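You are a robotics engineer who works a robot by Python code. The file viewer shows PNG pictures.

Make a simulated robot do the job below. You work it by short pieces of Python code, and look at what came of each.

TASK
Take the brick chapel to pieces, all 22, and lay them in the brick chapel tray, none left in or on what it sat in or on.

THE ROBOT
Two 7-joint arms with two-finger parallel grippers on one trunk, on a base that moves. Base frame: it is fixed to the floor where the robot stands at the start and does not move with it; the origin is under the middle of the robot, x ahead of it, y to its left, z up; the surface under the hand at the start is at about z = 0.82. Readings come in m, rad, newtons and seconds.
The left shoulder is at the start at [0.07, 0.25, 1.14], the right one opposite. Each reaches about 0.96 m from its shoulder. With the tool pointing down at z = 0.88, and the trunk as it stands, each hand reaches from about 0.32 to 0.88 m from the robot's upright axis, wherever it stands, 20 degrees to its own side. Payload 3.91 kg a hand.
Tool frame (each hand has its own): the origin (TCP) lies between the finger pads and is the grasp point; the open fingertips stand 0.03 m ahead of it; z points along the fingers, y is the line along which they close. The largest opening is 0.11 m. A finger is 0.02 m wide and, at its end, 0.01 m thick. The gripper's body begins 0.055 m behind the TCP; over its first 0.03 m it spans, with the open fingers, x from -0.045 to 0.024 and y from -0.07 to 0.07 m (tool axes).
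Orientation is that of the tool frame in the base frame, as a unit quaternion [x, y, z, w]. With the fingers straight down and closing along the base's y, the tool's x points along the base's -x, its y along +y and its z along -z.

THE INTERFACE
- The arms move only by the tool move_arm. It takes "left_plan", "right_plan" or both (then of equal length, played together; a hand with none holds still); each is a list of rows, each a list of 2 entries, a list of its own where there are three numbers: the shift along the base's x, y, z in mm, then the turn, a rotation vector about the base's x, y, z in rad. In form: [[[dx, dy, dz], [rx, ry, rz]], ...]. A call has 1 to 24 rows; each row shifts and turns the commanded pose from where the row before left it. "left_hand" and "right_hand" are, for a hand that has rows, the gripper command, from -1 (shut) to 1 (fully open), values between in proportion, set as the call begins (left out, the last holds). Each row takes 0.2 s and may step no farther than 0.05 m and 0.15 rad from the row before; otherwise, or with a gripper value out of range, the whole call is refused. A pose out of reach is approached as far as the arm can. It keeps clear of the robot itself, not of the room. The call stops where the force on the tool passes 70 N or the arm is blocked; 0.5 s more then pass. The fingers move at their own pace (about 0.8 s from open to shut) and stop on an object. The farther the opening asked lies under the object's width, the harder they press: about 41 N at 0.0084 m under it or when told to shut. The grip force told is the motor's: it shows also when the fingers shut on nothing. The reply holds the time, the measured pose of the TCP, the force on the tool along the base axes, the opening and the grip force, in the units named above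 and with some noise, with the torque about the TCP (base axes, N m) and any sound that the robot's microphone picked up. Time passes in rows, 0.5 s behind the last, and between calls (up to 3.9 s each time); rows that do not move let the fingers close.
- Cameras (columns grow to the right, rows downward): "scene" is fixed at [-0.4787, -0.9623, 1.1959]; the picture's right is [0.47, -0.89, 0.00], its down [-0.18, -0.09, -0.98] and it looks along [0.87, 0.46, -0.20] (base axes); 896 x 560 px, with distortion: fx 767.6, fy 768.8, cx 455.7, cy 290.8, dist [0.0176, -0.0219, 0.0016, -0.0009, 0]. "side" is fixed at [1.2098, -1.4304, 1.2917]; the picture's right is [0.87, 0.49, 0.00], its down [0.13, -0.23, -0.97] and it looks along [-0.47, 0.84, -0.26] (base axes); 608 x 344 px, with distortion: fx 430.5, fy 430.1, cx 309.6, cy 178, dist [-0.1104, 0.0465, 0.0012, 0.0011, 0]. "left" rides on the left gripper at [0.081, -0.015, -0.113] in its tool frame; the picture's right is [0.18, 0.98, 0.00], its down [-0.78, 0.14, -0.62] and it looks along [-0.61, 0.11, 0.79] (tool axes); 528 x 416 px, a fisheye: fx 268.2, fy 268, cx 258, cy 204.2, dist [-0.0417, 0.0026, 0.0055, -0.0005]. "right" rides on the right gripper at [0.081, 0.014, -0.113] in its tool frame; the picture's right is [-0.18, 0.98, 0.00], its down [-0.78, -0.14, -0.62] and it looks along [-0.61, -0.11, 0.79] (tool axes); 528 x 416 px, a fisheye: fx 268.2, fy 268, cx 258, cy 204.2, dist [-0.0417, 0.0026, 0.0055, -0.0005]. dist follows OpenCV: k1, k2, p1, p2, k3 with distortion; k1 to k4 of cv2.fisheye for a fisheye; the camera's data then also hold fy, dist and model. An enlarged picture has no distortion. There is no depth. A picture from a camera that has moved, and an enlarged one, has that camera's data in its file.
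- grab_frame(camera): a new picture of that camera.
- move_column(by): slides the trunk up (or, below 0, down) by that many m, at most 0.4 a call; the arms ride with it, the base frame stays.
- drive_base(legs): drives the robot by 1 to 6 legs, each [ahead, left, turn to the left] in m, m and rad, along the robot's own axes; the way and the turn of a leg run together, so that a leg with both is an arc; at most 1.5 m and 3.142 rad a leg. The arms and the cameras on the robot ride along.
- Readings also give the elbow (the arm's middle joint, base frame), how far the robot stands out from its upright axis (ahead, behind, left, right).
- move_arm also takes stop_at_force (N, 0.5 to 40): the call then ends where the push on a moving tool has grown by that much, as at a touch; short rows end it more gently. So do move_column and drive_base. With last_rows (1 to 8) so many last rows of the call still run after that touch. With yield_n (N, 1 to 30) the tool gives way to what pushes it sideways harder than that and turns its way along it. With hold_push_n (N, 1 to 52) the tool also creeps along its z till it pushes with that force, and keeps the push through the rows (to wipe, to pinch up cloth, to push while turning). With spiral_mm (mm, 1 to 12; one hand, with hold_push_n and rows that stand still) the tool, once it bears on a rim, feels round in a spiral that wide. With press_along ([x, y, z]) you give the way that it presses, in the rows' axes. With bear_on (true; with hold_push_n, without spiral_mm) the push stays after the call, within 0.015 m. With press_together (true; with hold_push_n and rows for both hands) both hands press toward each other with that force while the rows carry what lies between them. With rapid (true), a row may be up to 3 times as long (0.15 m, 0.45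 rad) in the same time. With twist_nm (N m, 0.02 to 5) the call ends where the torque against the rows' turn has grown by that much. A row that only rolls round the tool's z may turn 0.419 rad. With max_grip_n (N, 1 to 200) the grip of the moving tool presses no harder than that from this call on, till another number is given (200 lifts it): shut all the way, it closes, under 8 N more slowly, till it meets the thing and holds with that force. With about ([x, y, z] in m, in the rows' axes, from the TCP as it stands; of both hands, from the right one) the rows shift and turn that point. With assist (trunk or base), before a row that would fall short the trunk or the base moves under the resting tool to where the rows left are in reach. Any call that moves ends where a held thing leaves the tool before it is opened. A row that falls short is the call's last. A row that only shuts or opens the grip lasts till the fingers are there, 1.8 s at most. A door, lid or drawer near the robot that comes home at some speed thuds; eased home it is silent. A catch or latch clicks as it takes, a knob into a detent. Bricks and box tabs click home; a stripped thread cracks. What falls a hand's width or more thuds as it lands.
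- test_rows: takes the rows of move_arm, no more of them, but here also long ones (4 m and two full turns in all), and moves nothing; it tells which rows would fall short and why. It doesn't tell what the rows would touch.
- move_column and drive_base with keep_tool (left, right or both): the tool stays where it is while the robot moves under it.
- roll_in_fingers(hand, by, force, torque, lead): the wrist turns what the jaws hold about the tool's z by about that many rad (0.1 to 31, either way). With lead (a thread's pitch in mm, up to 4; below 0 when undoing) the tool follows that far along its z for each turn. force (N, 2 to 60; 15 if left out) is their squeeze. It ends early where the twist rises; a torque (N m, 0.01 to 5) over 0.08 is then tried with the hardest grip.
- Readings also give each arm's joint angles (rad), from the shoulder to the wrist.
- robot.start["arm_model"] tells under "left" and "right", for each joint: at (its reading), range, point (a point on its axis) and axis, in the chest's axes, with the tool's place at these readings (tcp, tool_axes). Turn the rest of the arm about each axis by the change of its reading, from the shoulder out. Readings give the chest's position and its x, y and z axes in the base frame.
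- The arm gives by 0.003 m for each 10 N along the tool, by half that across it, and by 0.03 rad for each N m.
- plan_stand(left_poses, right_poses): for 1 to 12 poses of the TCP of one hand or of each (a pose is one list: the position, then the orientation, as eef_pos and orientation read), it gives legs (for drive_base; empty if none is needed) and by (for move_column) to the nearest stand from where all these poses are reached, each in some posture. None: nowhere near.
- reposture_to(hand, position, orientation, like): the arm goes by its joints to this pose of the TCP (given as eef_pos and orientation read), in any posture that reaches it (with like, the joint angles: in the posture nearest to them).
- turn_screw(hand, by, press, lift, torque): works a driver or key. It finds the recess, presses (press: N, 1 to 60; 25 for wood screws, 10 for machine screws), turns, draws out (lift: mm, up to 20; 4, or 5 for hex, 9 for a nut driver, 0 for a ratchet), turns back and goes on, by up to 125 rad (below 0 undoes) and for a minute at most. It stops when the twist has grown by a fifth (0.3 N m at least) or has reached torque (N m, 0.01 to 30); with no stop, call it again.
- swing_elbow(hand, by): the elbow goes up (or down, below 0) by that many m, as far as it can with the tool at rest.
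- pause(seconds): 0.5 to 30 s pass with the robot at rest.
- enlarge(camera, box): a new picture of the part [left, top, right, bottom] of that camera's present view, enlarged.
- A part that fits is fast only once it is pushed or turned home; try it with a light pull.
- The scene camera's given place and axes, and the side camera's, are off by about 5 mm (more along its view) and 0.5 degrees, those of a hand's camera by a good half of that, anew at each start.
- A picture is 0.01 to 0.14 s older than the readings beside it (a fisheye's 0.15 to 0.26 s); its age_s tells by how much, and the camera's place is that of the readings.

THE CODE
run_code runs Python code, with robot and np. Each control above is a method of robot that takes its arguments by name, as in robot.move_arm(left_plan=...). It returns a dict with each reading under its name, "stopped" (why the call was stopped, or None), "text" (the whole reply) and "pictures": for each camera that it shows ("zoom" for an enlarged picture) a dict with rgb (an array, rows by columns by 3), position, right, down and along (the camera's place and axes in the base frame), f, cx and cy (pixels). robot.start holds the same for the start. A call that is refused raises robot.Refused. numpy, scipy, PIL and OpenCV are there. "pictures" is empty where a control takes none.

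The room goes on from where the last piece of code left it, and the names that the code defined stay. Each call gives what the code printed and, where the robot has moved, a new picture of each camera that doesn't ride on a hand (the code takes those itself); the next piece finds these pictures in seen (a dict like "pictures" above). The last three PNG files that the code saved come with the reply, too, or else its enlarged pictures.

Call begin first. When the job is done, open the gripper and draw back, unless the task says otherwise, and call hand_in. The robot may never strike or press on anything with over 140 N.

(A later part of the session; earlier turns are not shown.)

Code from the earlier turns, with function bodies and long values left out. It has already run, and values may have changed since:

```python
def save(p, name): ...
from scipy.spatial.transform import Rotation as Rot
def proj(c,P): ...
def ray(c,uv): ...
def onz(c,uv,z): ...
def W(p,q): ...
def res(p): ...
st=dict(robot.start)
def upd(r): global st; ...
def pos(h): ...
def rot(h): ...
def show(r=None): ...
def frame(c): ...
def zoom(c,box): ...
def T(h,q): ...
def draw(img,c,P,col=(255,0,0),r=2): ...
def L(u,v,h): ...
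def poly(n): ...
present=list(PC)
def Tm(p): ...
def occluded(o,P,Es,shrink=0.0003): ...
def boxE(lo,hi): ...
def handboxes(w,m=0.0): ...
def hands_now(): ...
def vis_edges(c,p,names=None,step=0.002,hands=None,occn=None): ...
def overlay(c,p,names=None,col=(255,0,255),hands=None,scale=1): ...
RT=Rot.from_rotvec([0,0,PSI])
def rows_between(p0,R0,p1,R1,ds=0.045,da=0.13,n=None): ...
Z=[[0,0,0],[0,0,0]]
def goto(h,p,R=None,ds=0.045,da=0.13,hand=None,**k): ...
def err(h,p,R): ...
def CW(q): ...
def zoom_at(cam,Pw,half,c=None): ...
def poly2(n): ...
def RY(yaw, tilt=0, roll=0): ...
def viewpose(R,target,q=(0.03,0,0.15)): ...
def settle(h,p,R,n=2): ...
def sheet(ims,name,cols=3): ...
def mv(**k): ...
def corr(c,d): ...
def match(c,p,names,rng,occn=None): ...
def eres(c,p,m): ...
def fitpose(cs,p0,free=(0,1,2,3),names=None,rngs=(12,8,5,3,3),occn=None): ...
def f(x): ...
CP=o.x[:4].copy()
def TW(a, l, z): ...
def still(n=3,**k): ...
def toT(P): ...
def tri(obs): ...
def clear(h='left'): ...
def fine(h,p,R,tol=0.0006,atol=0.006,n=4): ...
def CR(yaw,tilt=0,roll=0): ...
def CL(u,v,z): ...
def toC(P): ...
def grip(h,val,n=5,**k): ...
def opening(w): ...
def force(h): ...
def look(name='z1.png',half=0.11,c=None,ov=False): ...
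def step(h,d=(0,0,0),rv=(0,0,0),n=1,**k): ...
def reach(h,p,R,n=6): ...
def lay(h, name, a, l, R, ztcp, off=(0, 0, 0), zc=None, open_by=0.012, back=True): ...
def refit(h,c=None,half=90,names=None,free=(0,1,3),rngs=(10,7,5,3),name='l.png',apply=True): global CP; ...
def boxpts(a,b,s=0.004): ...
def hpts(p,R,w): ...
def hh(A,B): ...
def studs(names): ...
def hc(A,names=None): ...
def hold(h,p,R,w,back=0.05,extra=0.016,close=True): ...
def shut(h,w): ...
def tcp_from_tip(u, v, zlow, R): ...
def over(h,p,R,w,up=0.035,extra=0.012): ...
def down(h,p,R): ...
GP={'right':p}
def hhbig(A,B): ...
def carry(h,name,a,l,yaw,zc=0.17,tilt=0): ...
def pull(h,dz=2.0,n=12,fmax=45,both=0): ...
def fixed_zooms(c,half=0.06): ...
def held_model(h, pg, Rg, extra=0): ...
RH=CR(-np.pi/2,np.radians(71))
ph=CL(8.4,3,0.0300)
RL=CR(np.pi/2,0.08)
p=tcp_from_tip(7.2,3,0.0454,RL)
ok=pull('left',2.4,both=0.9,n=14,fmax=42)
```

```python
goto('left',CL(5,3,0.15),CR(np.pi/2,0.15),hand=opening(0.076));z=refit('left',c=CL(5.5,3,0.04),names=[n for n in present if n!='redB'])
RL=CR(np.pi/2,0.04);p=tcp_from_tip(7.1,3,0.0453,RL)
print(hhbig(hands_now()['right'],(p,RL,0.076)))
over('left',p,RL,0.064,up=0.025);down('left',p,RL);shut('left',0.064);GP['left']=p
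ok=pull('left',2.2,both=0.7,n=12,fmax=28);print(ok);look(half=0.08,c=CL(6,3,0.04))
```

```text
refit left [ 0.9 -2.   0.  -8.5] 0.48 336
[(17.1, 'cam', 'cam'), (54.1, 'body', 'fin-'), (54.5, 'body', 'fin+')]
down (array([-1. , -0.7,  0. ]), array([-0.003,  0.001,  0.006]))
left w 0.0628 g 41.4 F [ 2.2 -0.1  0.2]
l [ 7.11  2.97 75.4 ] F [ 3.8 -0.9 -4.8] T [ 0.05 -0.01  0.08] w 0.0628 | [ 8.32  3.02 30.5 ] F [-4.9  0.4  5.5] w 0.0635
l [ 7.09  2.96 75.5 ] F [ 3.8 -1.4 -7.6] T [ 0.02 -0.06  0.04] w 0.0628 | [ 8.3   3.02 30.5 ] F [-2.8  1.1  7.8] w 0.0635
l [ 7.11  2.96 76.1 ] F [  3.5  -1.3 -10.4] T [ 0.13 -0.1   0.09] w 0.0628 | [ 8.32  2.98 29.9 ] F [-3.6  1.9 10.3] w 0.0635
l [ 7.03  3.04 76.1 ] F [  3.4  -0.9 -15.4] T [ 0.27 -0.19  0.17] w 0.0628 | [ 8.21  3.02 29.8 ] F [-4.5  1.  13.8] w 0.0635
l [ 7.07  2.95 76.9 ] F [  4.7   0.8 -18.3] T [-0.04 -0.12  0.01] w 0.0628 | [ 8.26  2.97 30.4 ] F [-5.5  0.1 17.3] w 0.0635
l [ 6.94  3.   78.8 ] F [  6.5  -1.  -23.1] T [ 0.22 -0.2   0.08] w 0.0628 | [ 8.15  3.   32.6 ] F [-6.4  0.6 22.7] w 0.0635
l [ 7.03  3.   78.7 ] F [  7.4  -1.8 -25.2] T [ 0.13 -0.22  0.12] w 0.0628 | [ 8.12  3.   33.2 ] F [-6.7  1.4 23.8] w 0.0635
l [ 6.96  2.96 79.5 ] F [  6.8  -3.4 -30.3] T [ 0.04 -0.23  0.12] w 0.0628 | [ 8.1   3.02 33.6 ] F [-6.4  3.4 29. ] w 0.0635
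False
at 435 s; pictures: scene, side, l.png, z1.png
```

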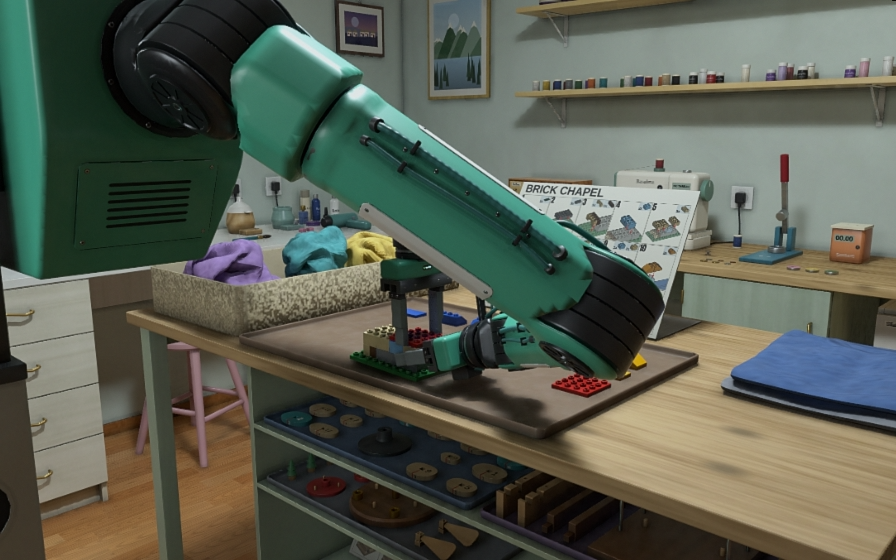

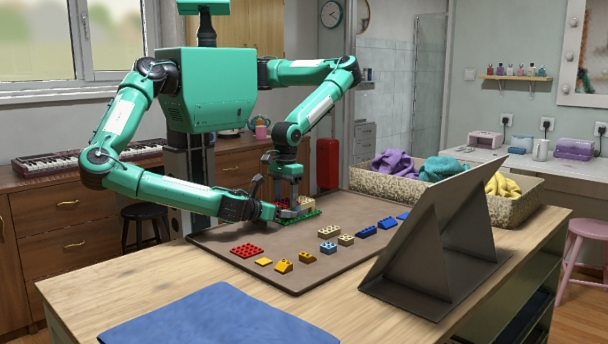

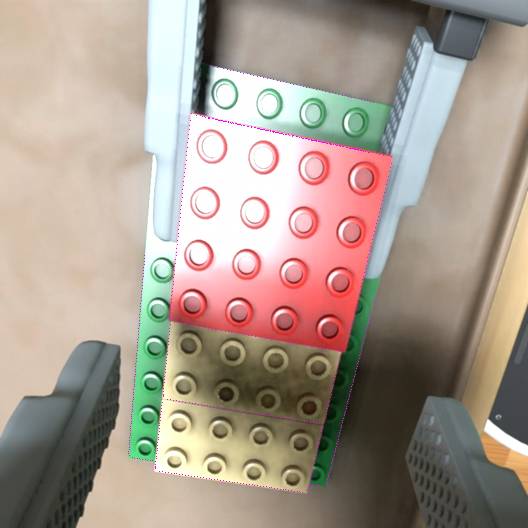

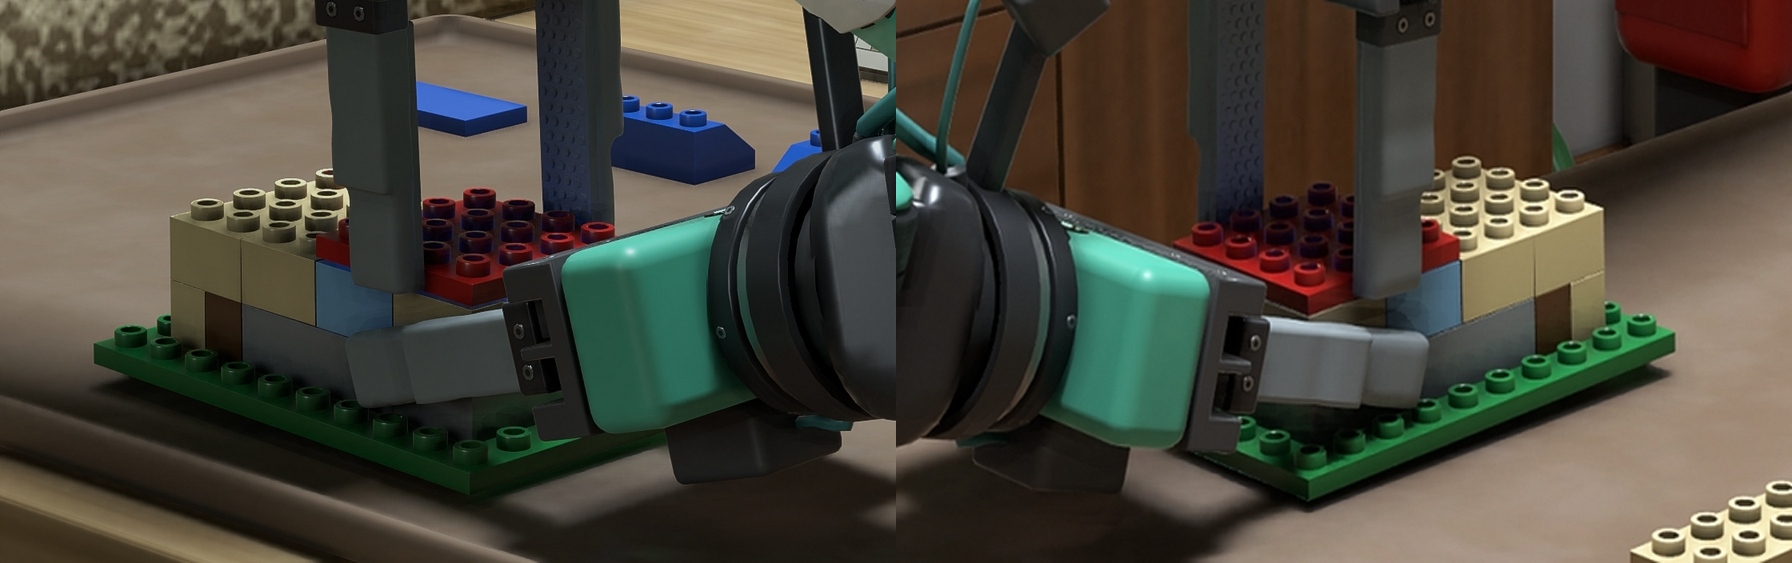

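```python
mv(left_plan=[[[0,0,-2.2],[0,0,0]]]*7+[Z,Z],right_plan=[[[0,0,0.7],[0,0,0]]]*7+[Z,Z]);show()
print(force('left'),force('right'))
grip('left',opening(0.076),n=3);goto('left',pos('left')+[0,0,0.02],ds=0.01)
goto('left',CL(5,3,0.15),CR(np.pi/2,0.15));z=refit('left',c=CL(5.5,3,0.04),names=[n for n in present if n!='redB'])
print(toC(pos('right')),err('right',CL(8.4,3,0.03),CR(-np.pi/2,np.radians(71))))
for tl in(0.1,0.14,0.18):
  RL=CR(np.pi/2,tl);p=tcp_from_tip(8.0,3,0.0450,RL)
  print(tl,hh(hands_now()['right'],(p,RL,0.076)),hhbig(hands_now()['right'],(p,RL,0.076)))
look(half=0.06,c=CL(7,3,0.04))
```

```text
left p [ 0.5198 -0.368   0.901 ] F [1.1, -3.5, -3.4] T [0.06, -0.17, 0.12] w 0.0628 g 41.4
right p [ 0.5153 -0.3871  0.8547] F [-0.9, 3.9, 6.4] T [-0.29, 0.15, -0.05] w 0.0635 g 40.8
[ 2.8 -2.2 -4.6] [-2.4  2.7  6.6]
refit left [-0.5  0.1  0.  -0.9] 0.59 363
[ 8.25  3.13 29.5 ] (array([ 2.6,  1.8, -0.5]), array([ 0.013, -0.005,  0.009]))
0.1 [(3.5, 'fin+', 'tip-'), (4.0, 'fin-', 'tip+'), (6.9, 'tip+', 'tip-'), (7.1, 'tip-', 'tip+')] [(20.9, 'cam', 'cam'), (40.4, 'body', 'tip-'), (40.9, 'body', 'fin-')]
0.14 [(4.3, 'fin+', 'tip-'), (4.7, 'fin-', 'tip+'), (7.3, 'tip+', 'tip-'), (7.6, 'tip-', 'tip+')] [(26.4, 'cam', 'cam'), (41.0, 'body', 'tip-'), (41.8, 'body', 'tip+')]
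0.18 [(5.1, 'fin+', 'tip-'), (5.5, 'fin-', 'tip+'), (7.7, 'tip+', 'tip-'), (7.9, 'tip-', 'tip+')] [(31.9, 'cam', 'cam'), (41.5, 'body', 'tip-'), (42.3, 'body', 'tip+')]
at 442 s; pictures: scene, side, l.png, z1.png
```

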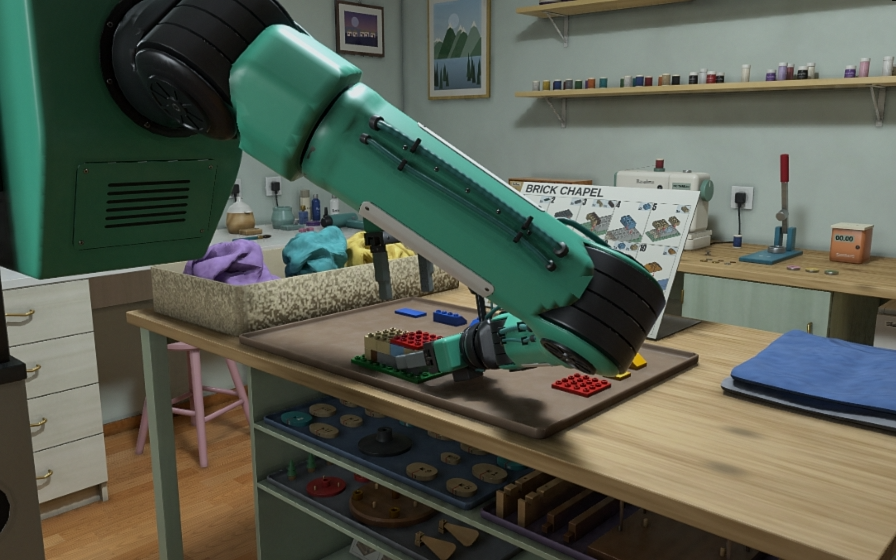

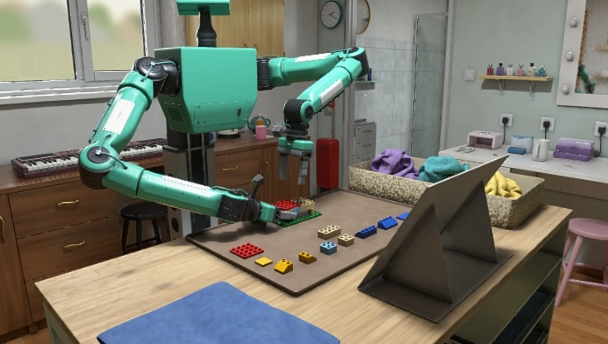

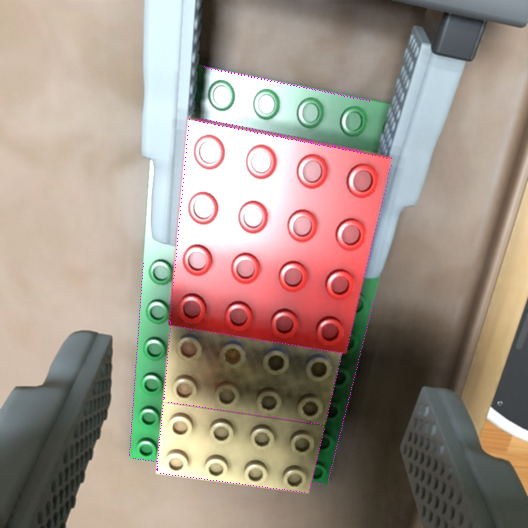

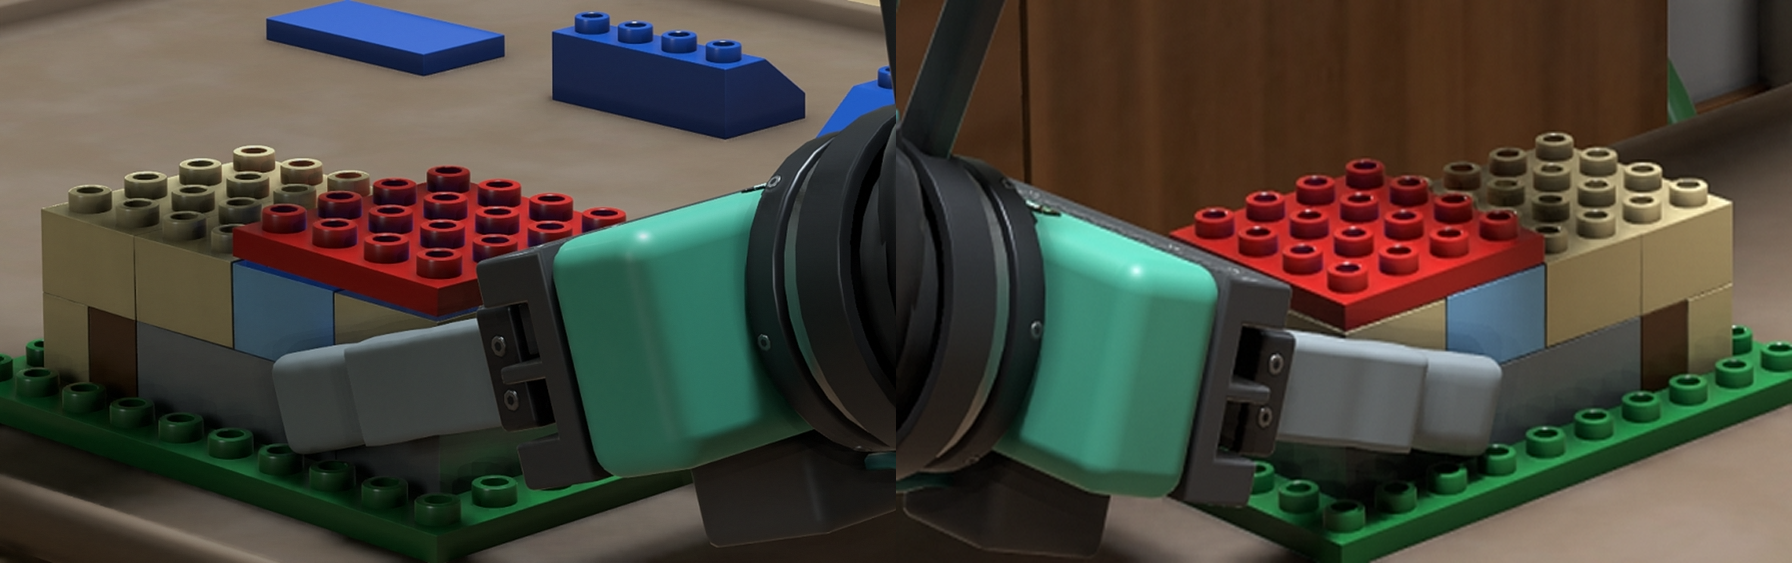

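```python
RL=CR(np.pi/2,0.1);p=tcp_from_tip(7.95,3,0.0452,RL)
over('left',p,RL,0.064,up=0.025);down('left',p,RL);shut('left',0.064);GP['left']=p
ok=pull('left',2.2,both=0.8,n=12,fmax=31);print(ok);look(half=0.08,c=CL(6,3,0.04))
```

```text
down (array([-0.4,  0.1, -0.3]), array([-0.002, -0.004, -0.001]))
left w 0.0628 g 40.8 F [ 2.2 -0.1 -0.1]
l [ 7.73  3.02 75.4 ] F [ 4.1 -0.6 -4.9] T [ 0.03 -0.    0.  ] w 0.0628 | [ 8.27  3.11 29.2 ] F [-4.5 -1.   8.8] w 0.0635
l [ 7.69  2.99 75.2 ] F [ 4.1  0.  -8.8] T [ 0.13 -0.24  0.02] w 0.0628 | [ 8.24  3.02 29.3 ] F [-2.6  1.5 11.1] w 0.0635
l [ 7.66  2.96 75.2 ] F [  4.5  -1.2 -14.1] T [ 0.07 -0.18  0.  ] w 0.0628 | [ 8.2   3.11 30.4 ] F [-3.8  1.7 13.7] w 0.0635
l [ 7.68  2.96 75.6 ] F [  5.9  -0.9 -17.6] T [ 0.05 -0.29  0.02] w 0.0628 | [ 8.22  3.12 30.8 ] F [-6.5  0.3 16.8] w 0.0635
l [ 7.73  2.97 76.7 ] F [  7.3   0.5 -21.3] T [ 0.09 -0.28  0.  ] w 0.0628 | [ 8.21  2.88 31.7 ] F [-7.  -0.1 20.9] w 0.0635
l [ 7.71  2.97 77.5 ] F [  7.6  -1.7 -26.4] T [ 0.11 -0.29  0.03] w 0.0628 | [ 8.12  2.96 31.6 ] F [-7.3  2.3 24.8] w 0.0635
l [ 7.64  2.98 78.  ] F [  7.5  -0.6 -28.8] T [-0.05 -0.31  0.04] w 0.0627 | [ 8.1   2.97 32.  ] F [-6.7  1.  28.6] w 0.0635
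>> ['heard: pop']
l [ 7.71  2.87 92.7 ] F [ 1.   1.2 -2.1] T [-0.03 -0.01 -0.01] w 0.0626 | [ 8.26  3.12 30.2 ] F [-3.6  1.5 24.3] w 0.0635
l [ 7.72  2.97 95.7 ] F [ 0.2 -0.  -0.4] T [-0.   -0.03  0.03] w 0.0626 | [ 8.26  3.12 30.2 ] F [-2.9  2.2 26. ] w 0.0635
r [ 8.27  3.12 30.2 ] F [1.  4.7 7. ] T [ 0.21 -0.07 -0.09] w 0.0635 | [ 7.75  2.9  93.7 ] F [-0.7 -0.1 -0.3] w 0.0626
True
at 456 s; pictures: scene, side, z1.png
```

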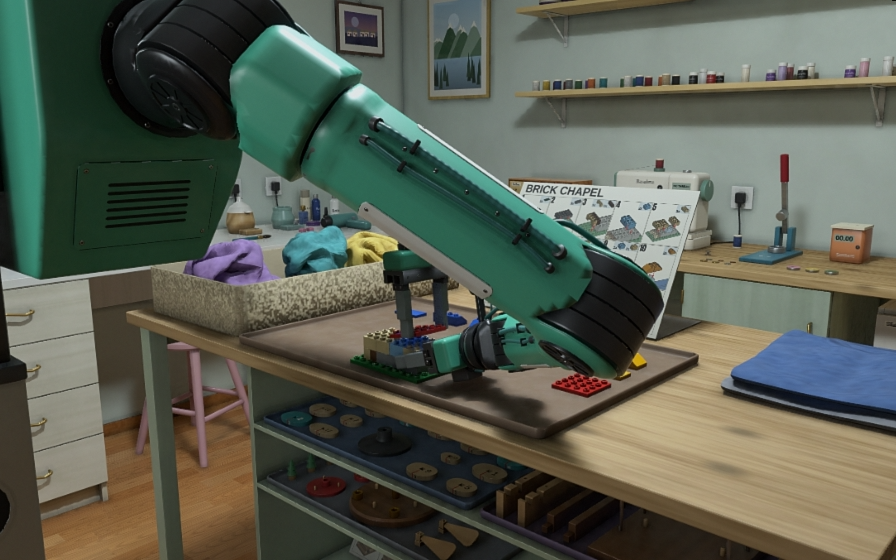

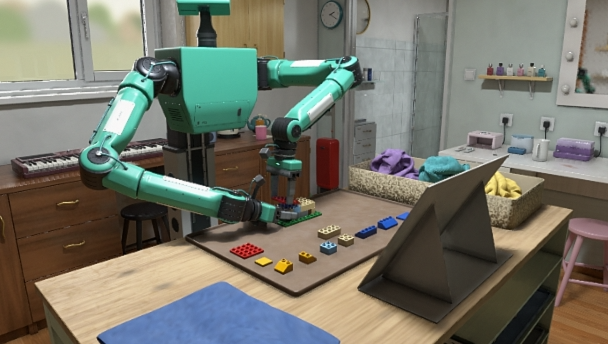

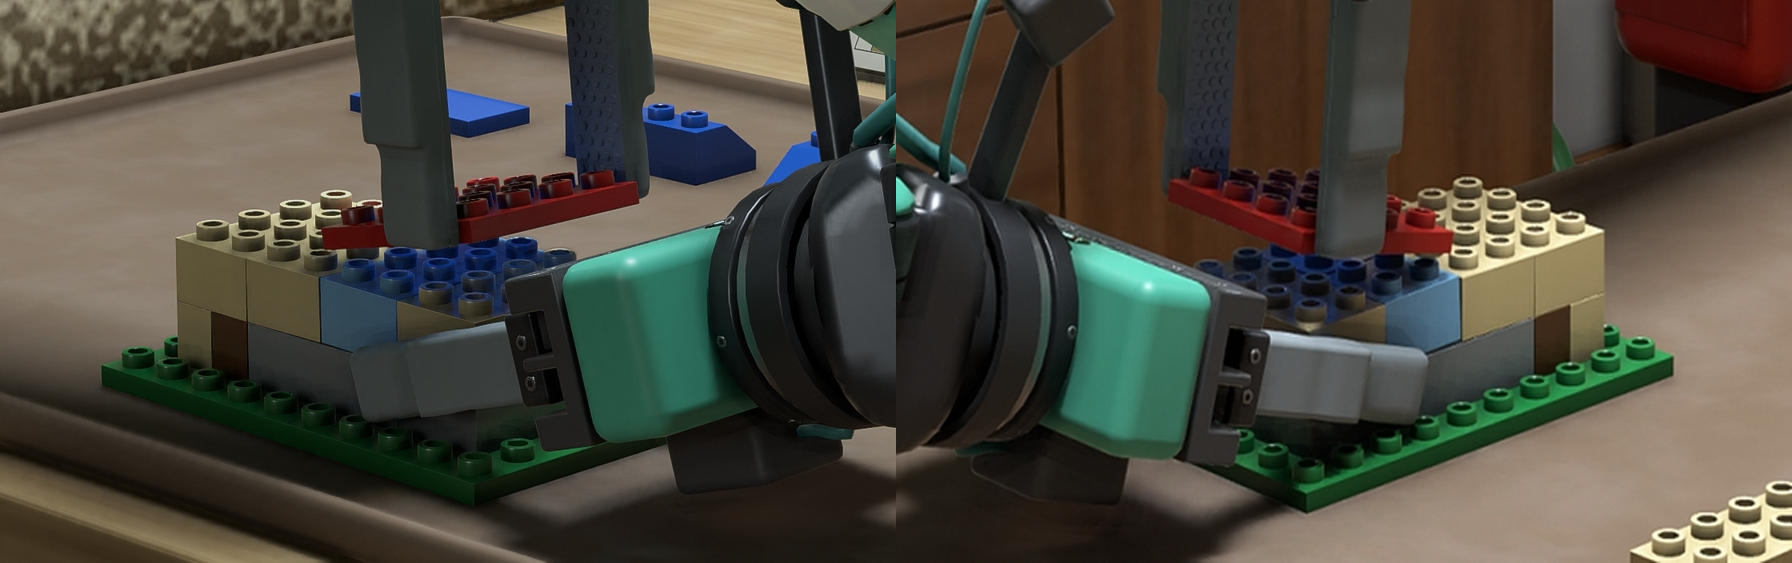

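```python
r=goto('left',pos('left')+[0,0,0.025],ds=0.008);present.remove('redB')
goto('left',pos('left')+RT.apply([0,0.05,0.02]),ds=0.015)
zz=fixed_zooms(T('left',[0,0,0.03]))
best=[]
for ex in(0.15,0.2,0.25,0.3):
    p0=held_model('left',GP['left'],RL,ex);pp,e,n=fitpose(zz,p0,free=range(6),names=['redB'],rngs=(10,7,5,3));print(ex,np.round(pp,3),round(e,2),n);best.append((e,ex,pp))
pp=min(best,key=lambda b:b[0])[2]
sheet([overlay(z,pp,['redB']) for z in zz],'z1.png',2)
```

```text
0.15 [ 0.539 -0.299  0.879 -0.421 -0.216 -0.024] 0.58 207
0.2 [ 0.536 -0.297  0.879 -0.296 -0.221  0.012] 0.51 216
0.25 [ 0.534 -0.299  0.876 -0.284 -0.265  0.014] 0.48 165
0.3 [ 0.544 -0.303  0.875 -0.396 -0.28  -0.021] 0.51 161
at 459 s; pictures: scene, side, z1.png
```

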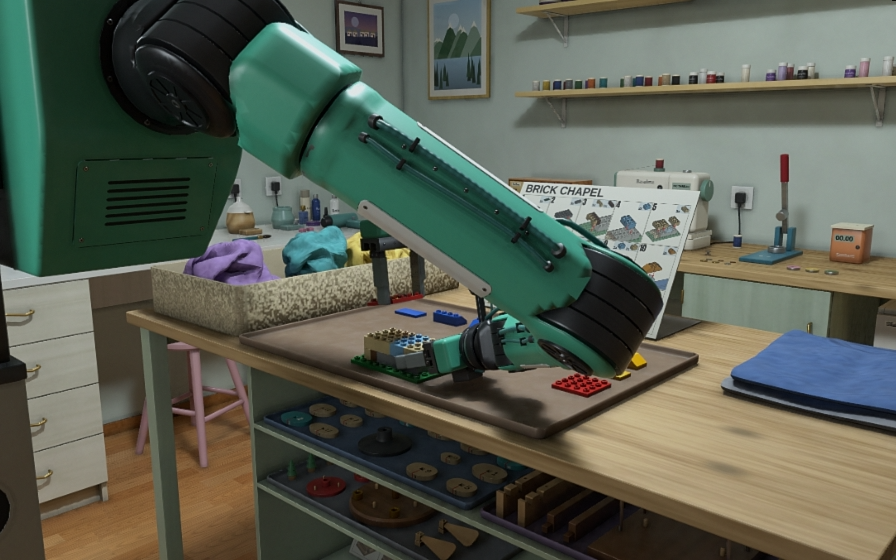

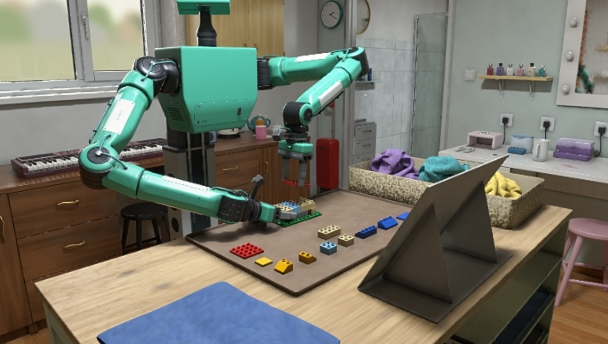

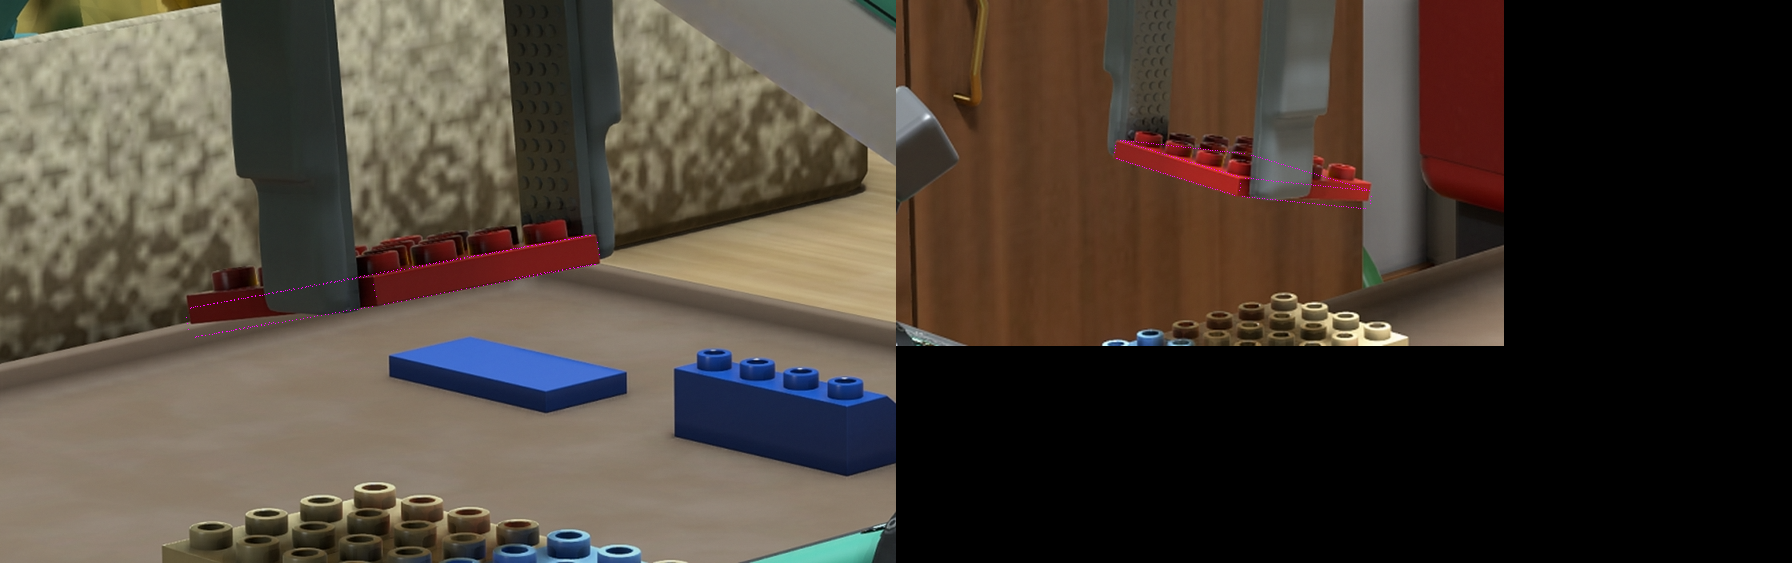

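```python
lay('left','redB',0.16,0.25,RY(np.pi/2,-0.11),0.0315,off=(0,-0.018,0),zc=0.14)
step('right',(0,0,1.5));grip('right',opening(0.08),n=3)
goto('right',pos('right')+[0,0,0.008],CR(-np.pi/2,np.radians(65)),ds=0.003,da=0.03)
goto('left',CL(4,3,0.15),CR(np.pi/2,0.2),hand=opening(0.076));z=refit('left',c=CL(5,3,0.035))
def presspose(h,u,z=0.010,tl=65,v=3):
    R=CR(np.pi/2 if h=='left' else -np.pi/2,np.radians(tl))
    return CL(u,v,z)-R.apply([-0.01,0,0.03]),R
ph,RH=presspose('right',5.4)
print(toC(ph),hc((ph,RH,0.073)))
RL=CR(np.pi/2,0.2)
for u in(4,2):
    p=tcp_from_tip(u-0.1,3,0.030,RL);print(hh((ph,RH,0.073),(p,RL,0.076)),hhbig((ph,RH,0.073),(p,RL,0.076)))
```

```text
touch True z-exp mm -0.3 w 0.0626
r [ 8.38  3.12 29.5 ] F [ 0.3 -0.1 -0.8] T [-0.1   0.   -0.02] w 0.0635 | [ -9.92  12.51 139.2 ] F [-0.2 -0.1  0.6] w 0.0745
refit left [0.2 0.3 0.  5.1] 0.48 383
[ 6.84  3.   31.74] [(0.0, 'tip+', 'stud'), (0.0, 'tip-', 'stud'), (3.6, 'tip+', 'base'), (3.6, 'tip-', 'base'), (4.5, 'fin+', 'grayE'), (4.5, 'fin+', 'grayF'), (4.5, 'fin+', 'lbF'), (4.5, 'fin+', 'tanE')]
[(8.2, 'tip+', 'tip-'), (8.2, 'tip-', 'tip+'), (25.7, 'cam', 'cam'), (33.4, 'fin+', 'tip-')] [(25.7, 'cam', 'cam'), (82.9, 'body', 'fin+'), (82.9, 'body', 'fin-')]
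[(38.2, 'tip+', 'tip-'), (38.2, 'tip-', 'tip+'), (55.4, 'cam', 'cam'), (55.5, 'tip+', 'fin-')] [(55.4, 'cam', 'cam'), (100.6, 'tip+', 'body'), (100.6, 'tip-', 'body')]
at 474 s; pictures: scene, side, l.png
```

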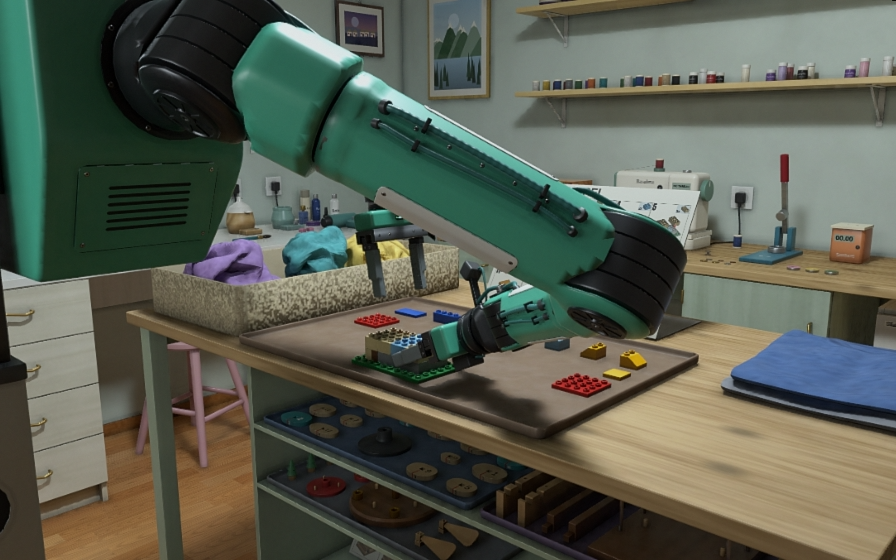

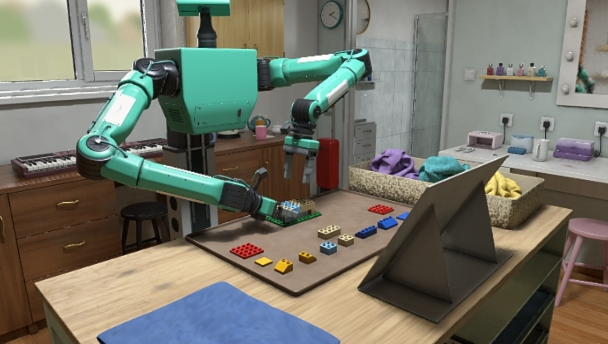

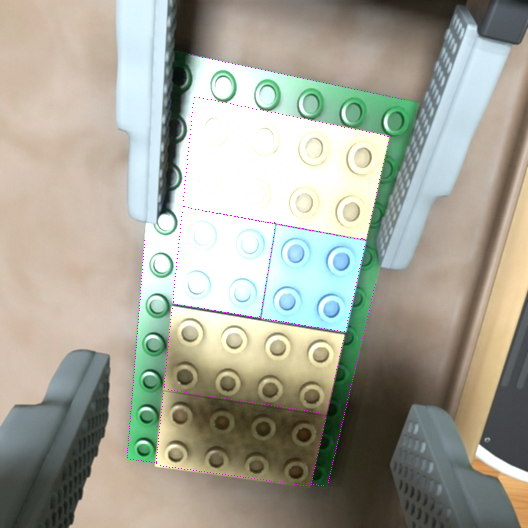

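```python
PRESS={}
def press(h,u,F=26,w=0.073,v=3,tl=65,z=0.010):
    ph,RH=presspose(h,u,z=z,v=v,tl=tl);q=ph+[0,0,0.006]
    if pos(h)[2]<q[2]-0.002: goto(h,np.r_[pos(h)[:2],q[2]],ds=0.004)
    r=goto(h,q,RH,ds=0.008,da=0.05,stop_at_force=5);assert not r['stopped']
    print('press',fine(h,q,RH,tol=0.0008),clear(h))
    if abs(st[h+'_grip_width']-w)>0.0015: grip(h,opening(w),n=3)
    r=upd(robot.move_arm(**{h+'_plan':[[[0,0,-1],[0,0,0]]]*14},stop_at_force=3))
    print('touch',r['stopped'] is not None,toC(T(h,[-0.01,0,0.03])));assert r['stopped']
    PRESS[h]=0;load(h,F)
def load(h,F):
    for i in range(5):
        f=force(h)[2]
        if abs(f-F)<2.5: break
        d=float(np.clip((F-f)*0.28,-6,6));PRESS[h]+=d;r=step(h,(0,0,-d),n=3)
        if r['stopped']: break
def unpress(h,lift=0.006):
    f=max(0,force(h)[2]);step(h,(0,0,f*0.3+lift*1000),n=4);PRESS[h]=0
RL=CR(np.pi/2,0.25);p=tcp_from_tip(4.05,3,0.030,RL)
print(hh((ph,RH,0.073),(p,RL,0.076)),hc((p,RL,0.066),['tanA','lbN']))
over('left',p,RL,0.064,up=0.03)
press('right',5.5)
down('left',p,RL);look(half=0.08,c=CL(5,3,0.03))
```

```text
[(7.6, 'tip+', 'tip-'), (7.6, 'tip-', 'tip+'), (31.0, 'fin+', 'tip-'), (31.0, 'fin-', 'tip+')] [(2.7, 'tip+', 'tanA'), (2.7, 'tip-', 'tanA'), (5.5, 'tip+', 'lbN'), (7.7, 'tip+', 'stud'), (7.7, 'tip-', 'stud'), (10.4, 'fin+', 'stud'), (10.4, 'fin-', 'stud'), (14.0, 'fin+', 'tanA')]
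press (array([ 0.4,  0.1, -0.2]), array([0.001, 0.   , 0.003])) ('elbow', array([-0.196, -0.499,  0.242]), 'wrist', array([-0.002, -0.206,  0.118]), 'basket', np.float64(0.566))
touch True [ 5.58  3.07 10.67]
r [ 6.92  3.11 30.8 ] F [ 0.3  0.  10.8] T [0.23 0.06 0.02] w 0.0735 | [ 3.59  2.92 90.6 ] F [0.3 0.1 0.2] w 0.0754
r [ 6.86  3.23 30.3 ] F [-0.4 -0.1 22. ] T [0.53 0.12 0.05] w 0.0735 | [ 3.65  2.96 90.  ] F [-0.2 -0.1  1. ] w 0.0754
r [ 6.85  3.23 30.3 ] F [ 0.4 -0.4 21.7] T [ 0.48  0.14 -0.01] w 0.0735 | [ 3.66  2.96 90.2 ] F [-0.3  0.4  0.5] w 0.0754
r [ 6.85  3.22 30.2 ] F [ 0.2 -1.2 23.4] T [ 0.56  0.13 -0.02] w 0.0735 | [ 3.66  2.95 90.2 ] F [ 0.3  0.1 -0.3] w 0.0754
r [ 6.73  3.21 31.8 ] F [-0.5 -0.3 26.9] T [0.63 0.16 0.  ] w 0.0735 | [ 3.66  2.94 90.3 ] F [-0.4 -0.6  0.2] w 0.0754
down (array([ 0.7,  0.1, -0.2]), array([-0.001,  0.001,  0.001]))
at 494 s; pictures: scene, side, z1.png
```

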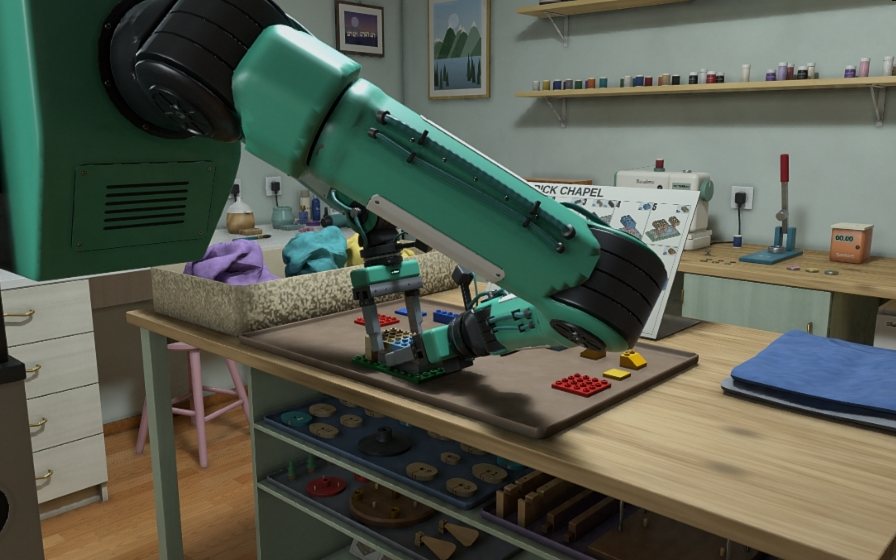

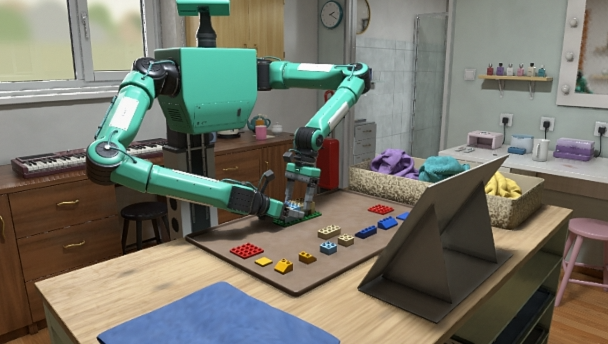

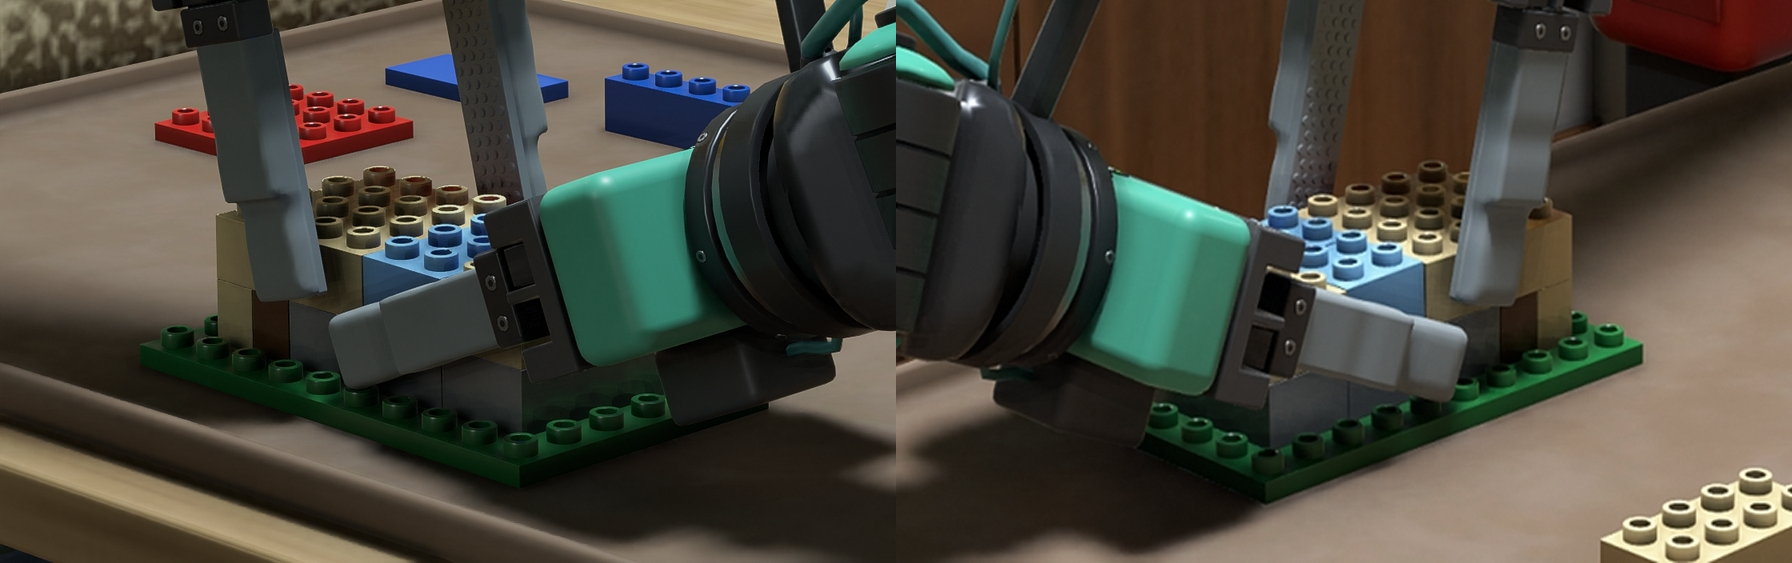

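```python
def refit_fixed(c=None,apply=True,name=None,names=None,half=0.075):
    global CP
    zz=fixed_zooms(CL(5,3,0.025) if c is None else c,half)
    p,e,n=fitpose(zz,CP,free=(0,1,3),names=names,rngs=(12,8,5,3),occn=present)
    print('refit fixed',np.round(RT.inv().apply((p-CP)[:3])*1000,1),round((p-CP)[3],3),round(e,2),n)
    if name: sheet([overlay(z,p,hands=z['hands']) for z in zz],name,2)
    if apply: CP=p
refit_fixed(name='z2.png');print(toC(pos('right')),toC(T('left',[0,0,0.03])))
RL=CR(np.pi/2,0.25);p=tcp_from_tip(4.05,3,0.030,RL);print(fine('left',p,RL))
shut('left',0.064);GP['left']=p
ok=pull('left',2.2,n=10,fmax=26);print(ok);look(half=0.08,c=CL(5,3,0.03))
```

```text
refit fixed [0.1 0.7 0. ] -0.001 0.4 790
[ 6.8   3.22 31.8 ] [ 4.08  3.04 32.24]
(array([-0.2,  1.1,  0.3]), array([-0.001,  0.001,  0.002]))
left w 0.0627 g 41.0 F [2.1 0.3 0.3]
l [ 3.58  3.05 61.4 ] F [ 5.5 -1.3 -4.5] T [-0.01 -0.01 -0.02] w 0.0627 | [ 6.83  3.26 30.4 ] F [-0.1  1.4 27.9] w 0.0735
l [ 3.58  3.05 61.4 ] F [ 5.7 -2.1 -9.8] T [-0.05 -0.02 -0.01] w 0.0627 | [ 6.83  3.26 30.4 ] F [ 0.1  1.3 27.4] w 0.0735
l [ 3.59  3.04 61.5 ] F [  5.3  -1.9 -16.5] T [ 0.02 -0.15  0.02] w 0.0627 | [ 6.83  3.27 30.5 ] F [-0.1  0.1 27.3] w 0.0735
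>> ['heard: pop']
l [ 3.59  2.96 61.9 ] F [  4.6  -2.8 -18.1] T [ 0.02 -0.2   0.15] w 0.0627 | [ 6.86  3.29 31.4 ] F [ 0.8 -0.4 26.8] w 0.0734
l [ 3.69  2.96 72.7 ] F [-0.2  0.2 -0.5] T [-0.01 -0.01 -0.01] w 0.0627 | [ 6.86  3.29 31.4 ] F [ 1.2 -0.3 26.7] w 0.0729
True
at 501 s; pictures: scene, side, z2.png, z1.png
```

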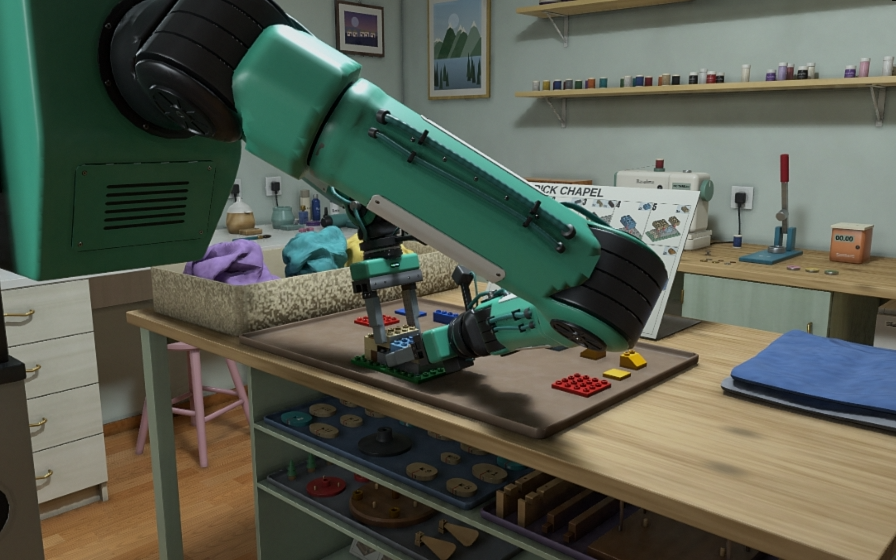

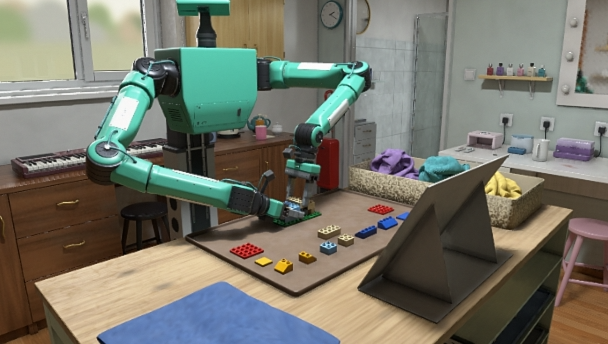

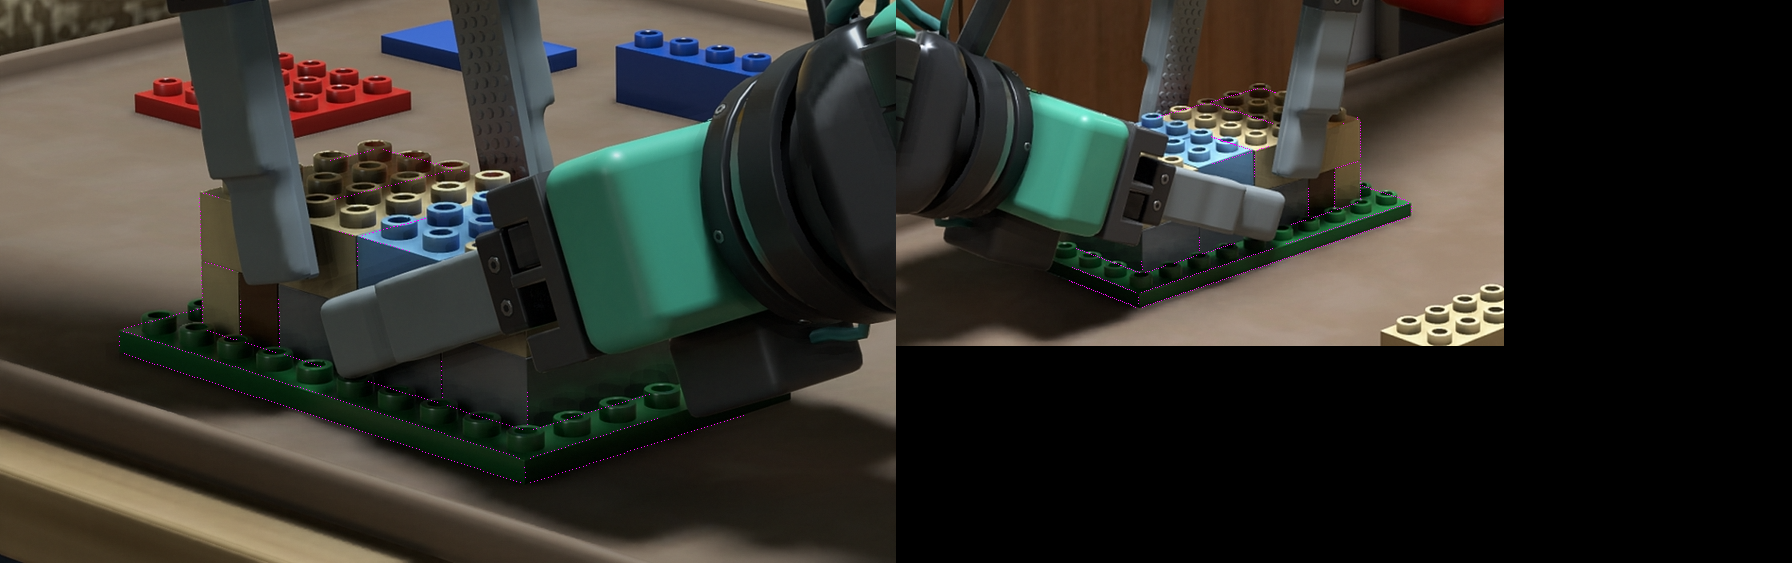

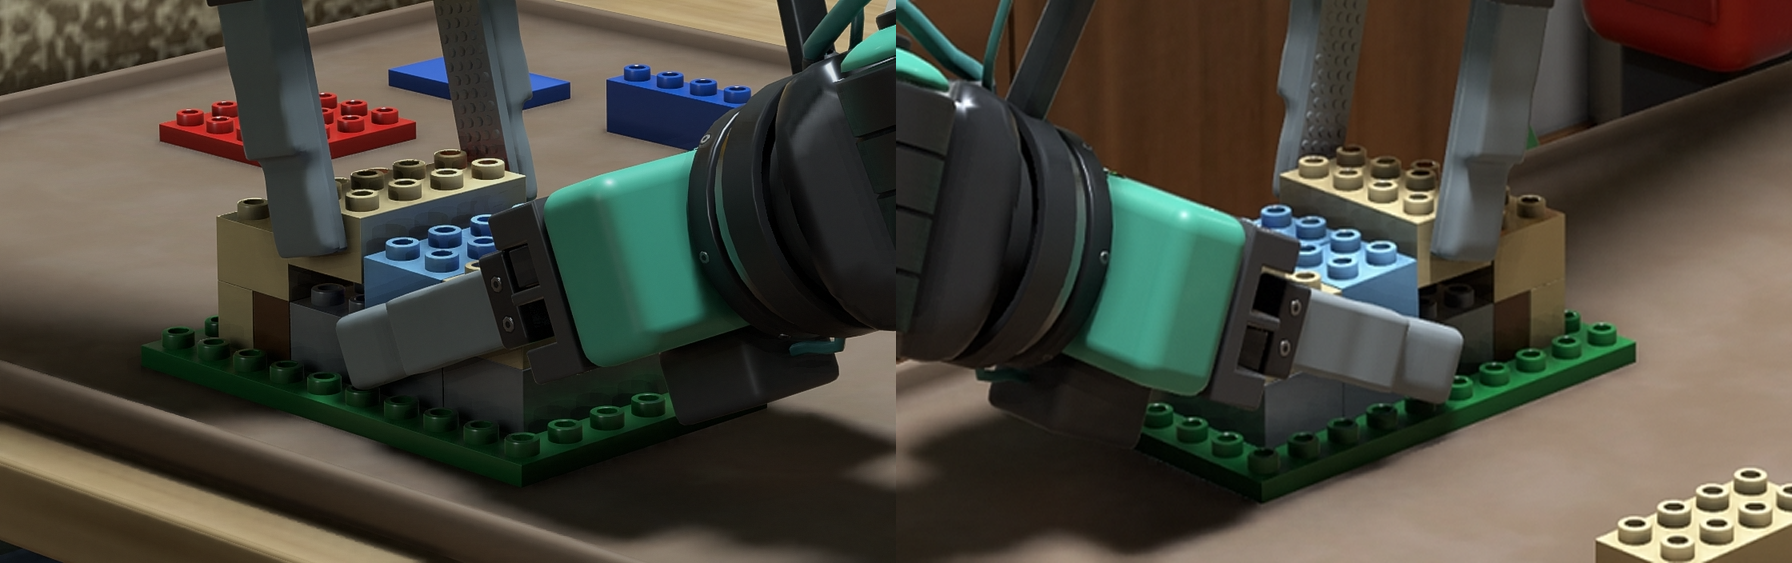

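```python
r=goto('left',pos('left')+[0,0,0.016],ds=0.004)
unpress('right',0.004)
carry('left','tanB',0.16,0.17,np.pi/2,tilt=0.25,zc=0.14)
goto('left',CL(3,3,0.15),CR(0),hand=opening(0.044));z=refit('left',c=CL(4,3,0.03))
RL=CR(0);p=tcp_from_tip(2,3,0.033,RL)
def rot_about(p,R,H,rv):
    E=Rot.from_rotvec(rv);return H+E.apply(p-H),E*R
ax=Tm(CP)[1].apply([1,0,0]);H=CL(3,3,0.0256)
p2,R2=rot_about(p,RL,H,ax*0.25);ph,RH=presspose('right',5.5)
print(hc((p,RL,0.044))[:4],hc((p2,R2,0.032),['grayN','grayF','lbN'])[:3],hh((ph,RH,0.073),(p2,R2,0.032)))
over('left',p,RL,0.032,up=0.03)
press('right',5.5,F=20)
down('left',p,RL);shut('left',0.032);GP['left']=p
look(half=0.08,c=CL(4,3,0.03))
```

```text
r [ 6.96  3.16 31.9 ] F [-0.2  0.1  0.3] T [ 0.   -0.01  0.01] w 0.0733 | [ 3.61  2.95 87.6 ] F [ 1.3 -0.8 -0.4] w 0.0627
touch True z-exp mm -0.2 w 0.0627
refit left [-1.2  1.8  0.   2.4] 0.48 546
[(3.8, 'tip-', 'stud'), (6.0, 'tip+', 'tanA'), (6.0, 'tip-', 'tanA'), (7.4, 'tip+', 'arch')] [(1.1, 'tip-', 'stud'), (4.7, 'tip-', 'grayF'), (4.7, 'tip-', 'grayN')] [(27.6, 'cam', 'body'), (33.2, 'tip+', 'tip-'), (33.2, 'tip-', 'tip-'), (37.2, 'body', 'body')]
press (array([-0.1,  0.4, -0.6]), array([ 0.002,  0.   , -0.001])) ('elbow', array([-0.198, -0.495,  0.239]), 'wrist', array([-0.005, -0.204,  0.117]), 'basket', np.float64(0.564))
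touch True [ 5.45  3.04 10.59]
r [ 6.85  3.02 30.6 ] F [ 0.  -0.2 12.6] T [ 0.29 -0.01 -0.03] w 0.0733 | [ 2.01  2.86 94.8 ] F [ 0.2 -0.3  0. ] w 0.0433
r [ 6.84  3.02 30.5 ] F [-0.4 -0.3 15.2] T [ 0.34  0.03 -0.04] w 0.0733 | [ 2.01  2.87 95.  ] F [-1.   0.2  0.6] w 0.0433
r [ 6.82  3.03 30.4 ] F [ 0.3 -0.4 17.2] T [0.41 0.07 0.  ] w 0.0733 | [ 2.01  2.86 95.1 ] F [-0.3 -0.5 -0.2] w 0.0433
r [ 6.81  3.03 31.2 ] F [-0.2  0.2 18.8] T [0.44 0.05 0.  ] w 0.0733 | [ 2.    2.86 95.1 ] F [-0.1 -0.2 -0.1] w 0.0433
down (array([0.9, 0.4, 0.5]), array([-0.002,  0.   ,  0.004]))
left w 0.03 g 40.7 F [-0.5 -1.4  0.6]
at 537 s; pictures: scene, side, l.png, z1.png
```

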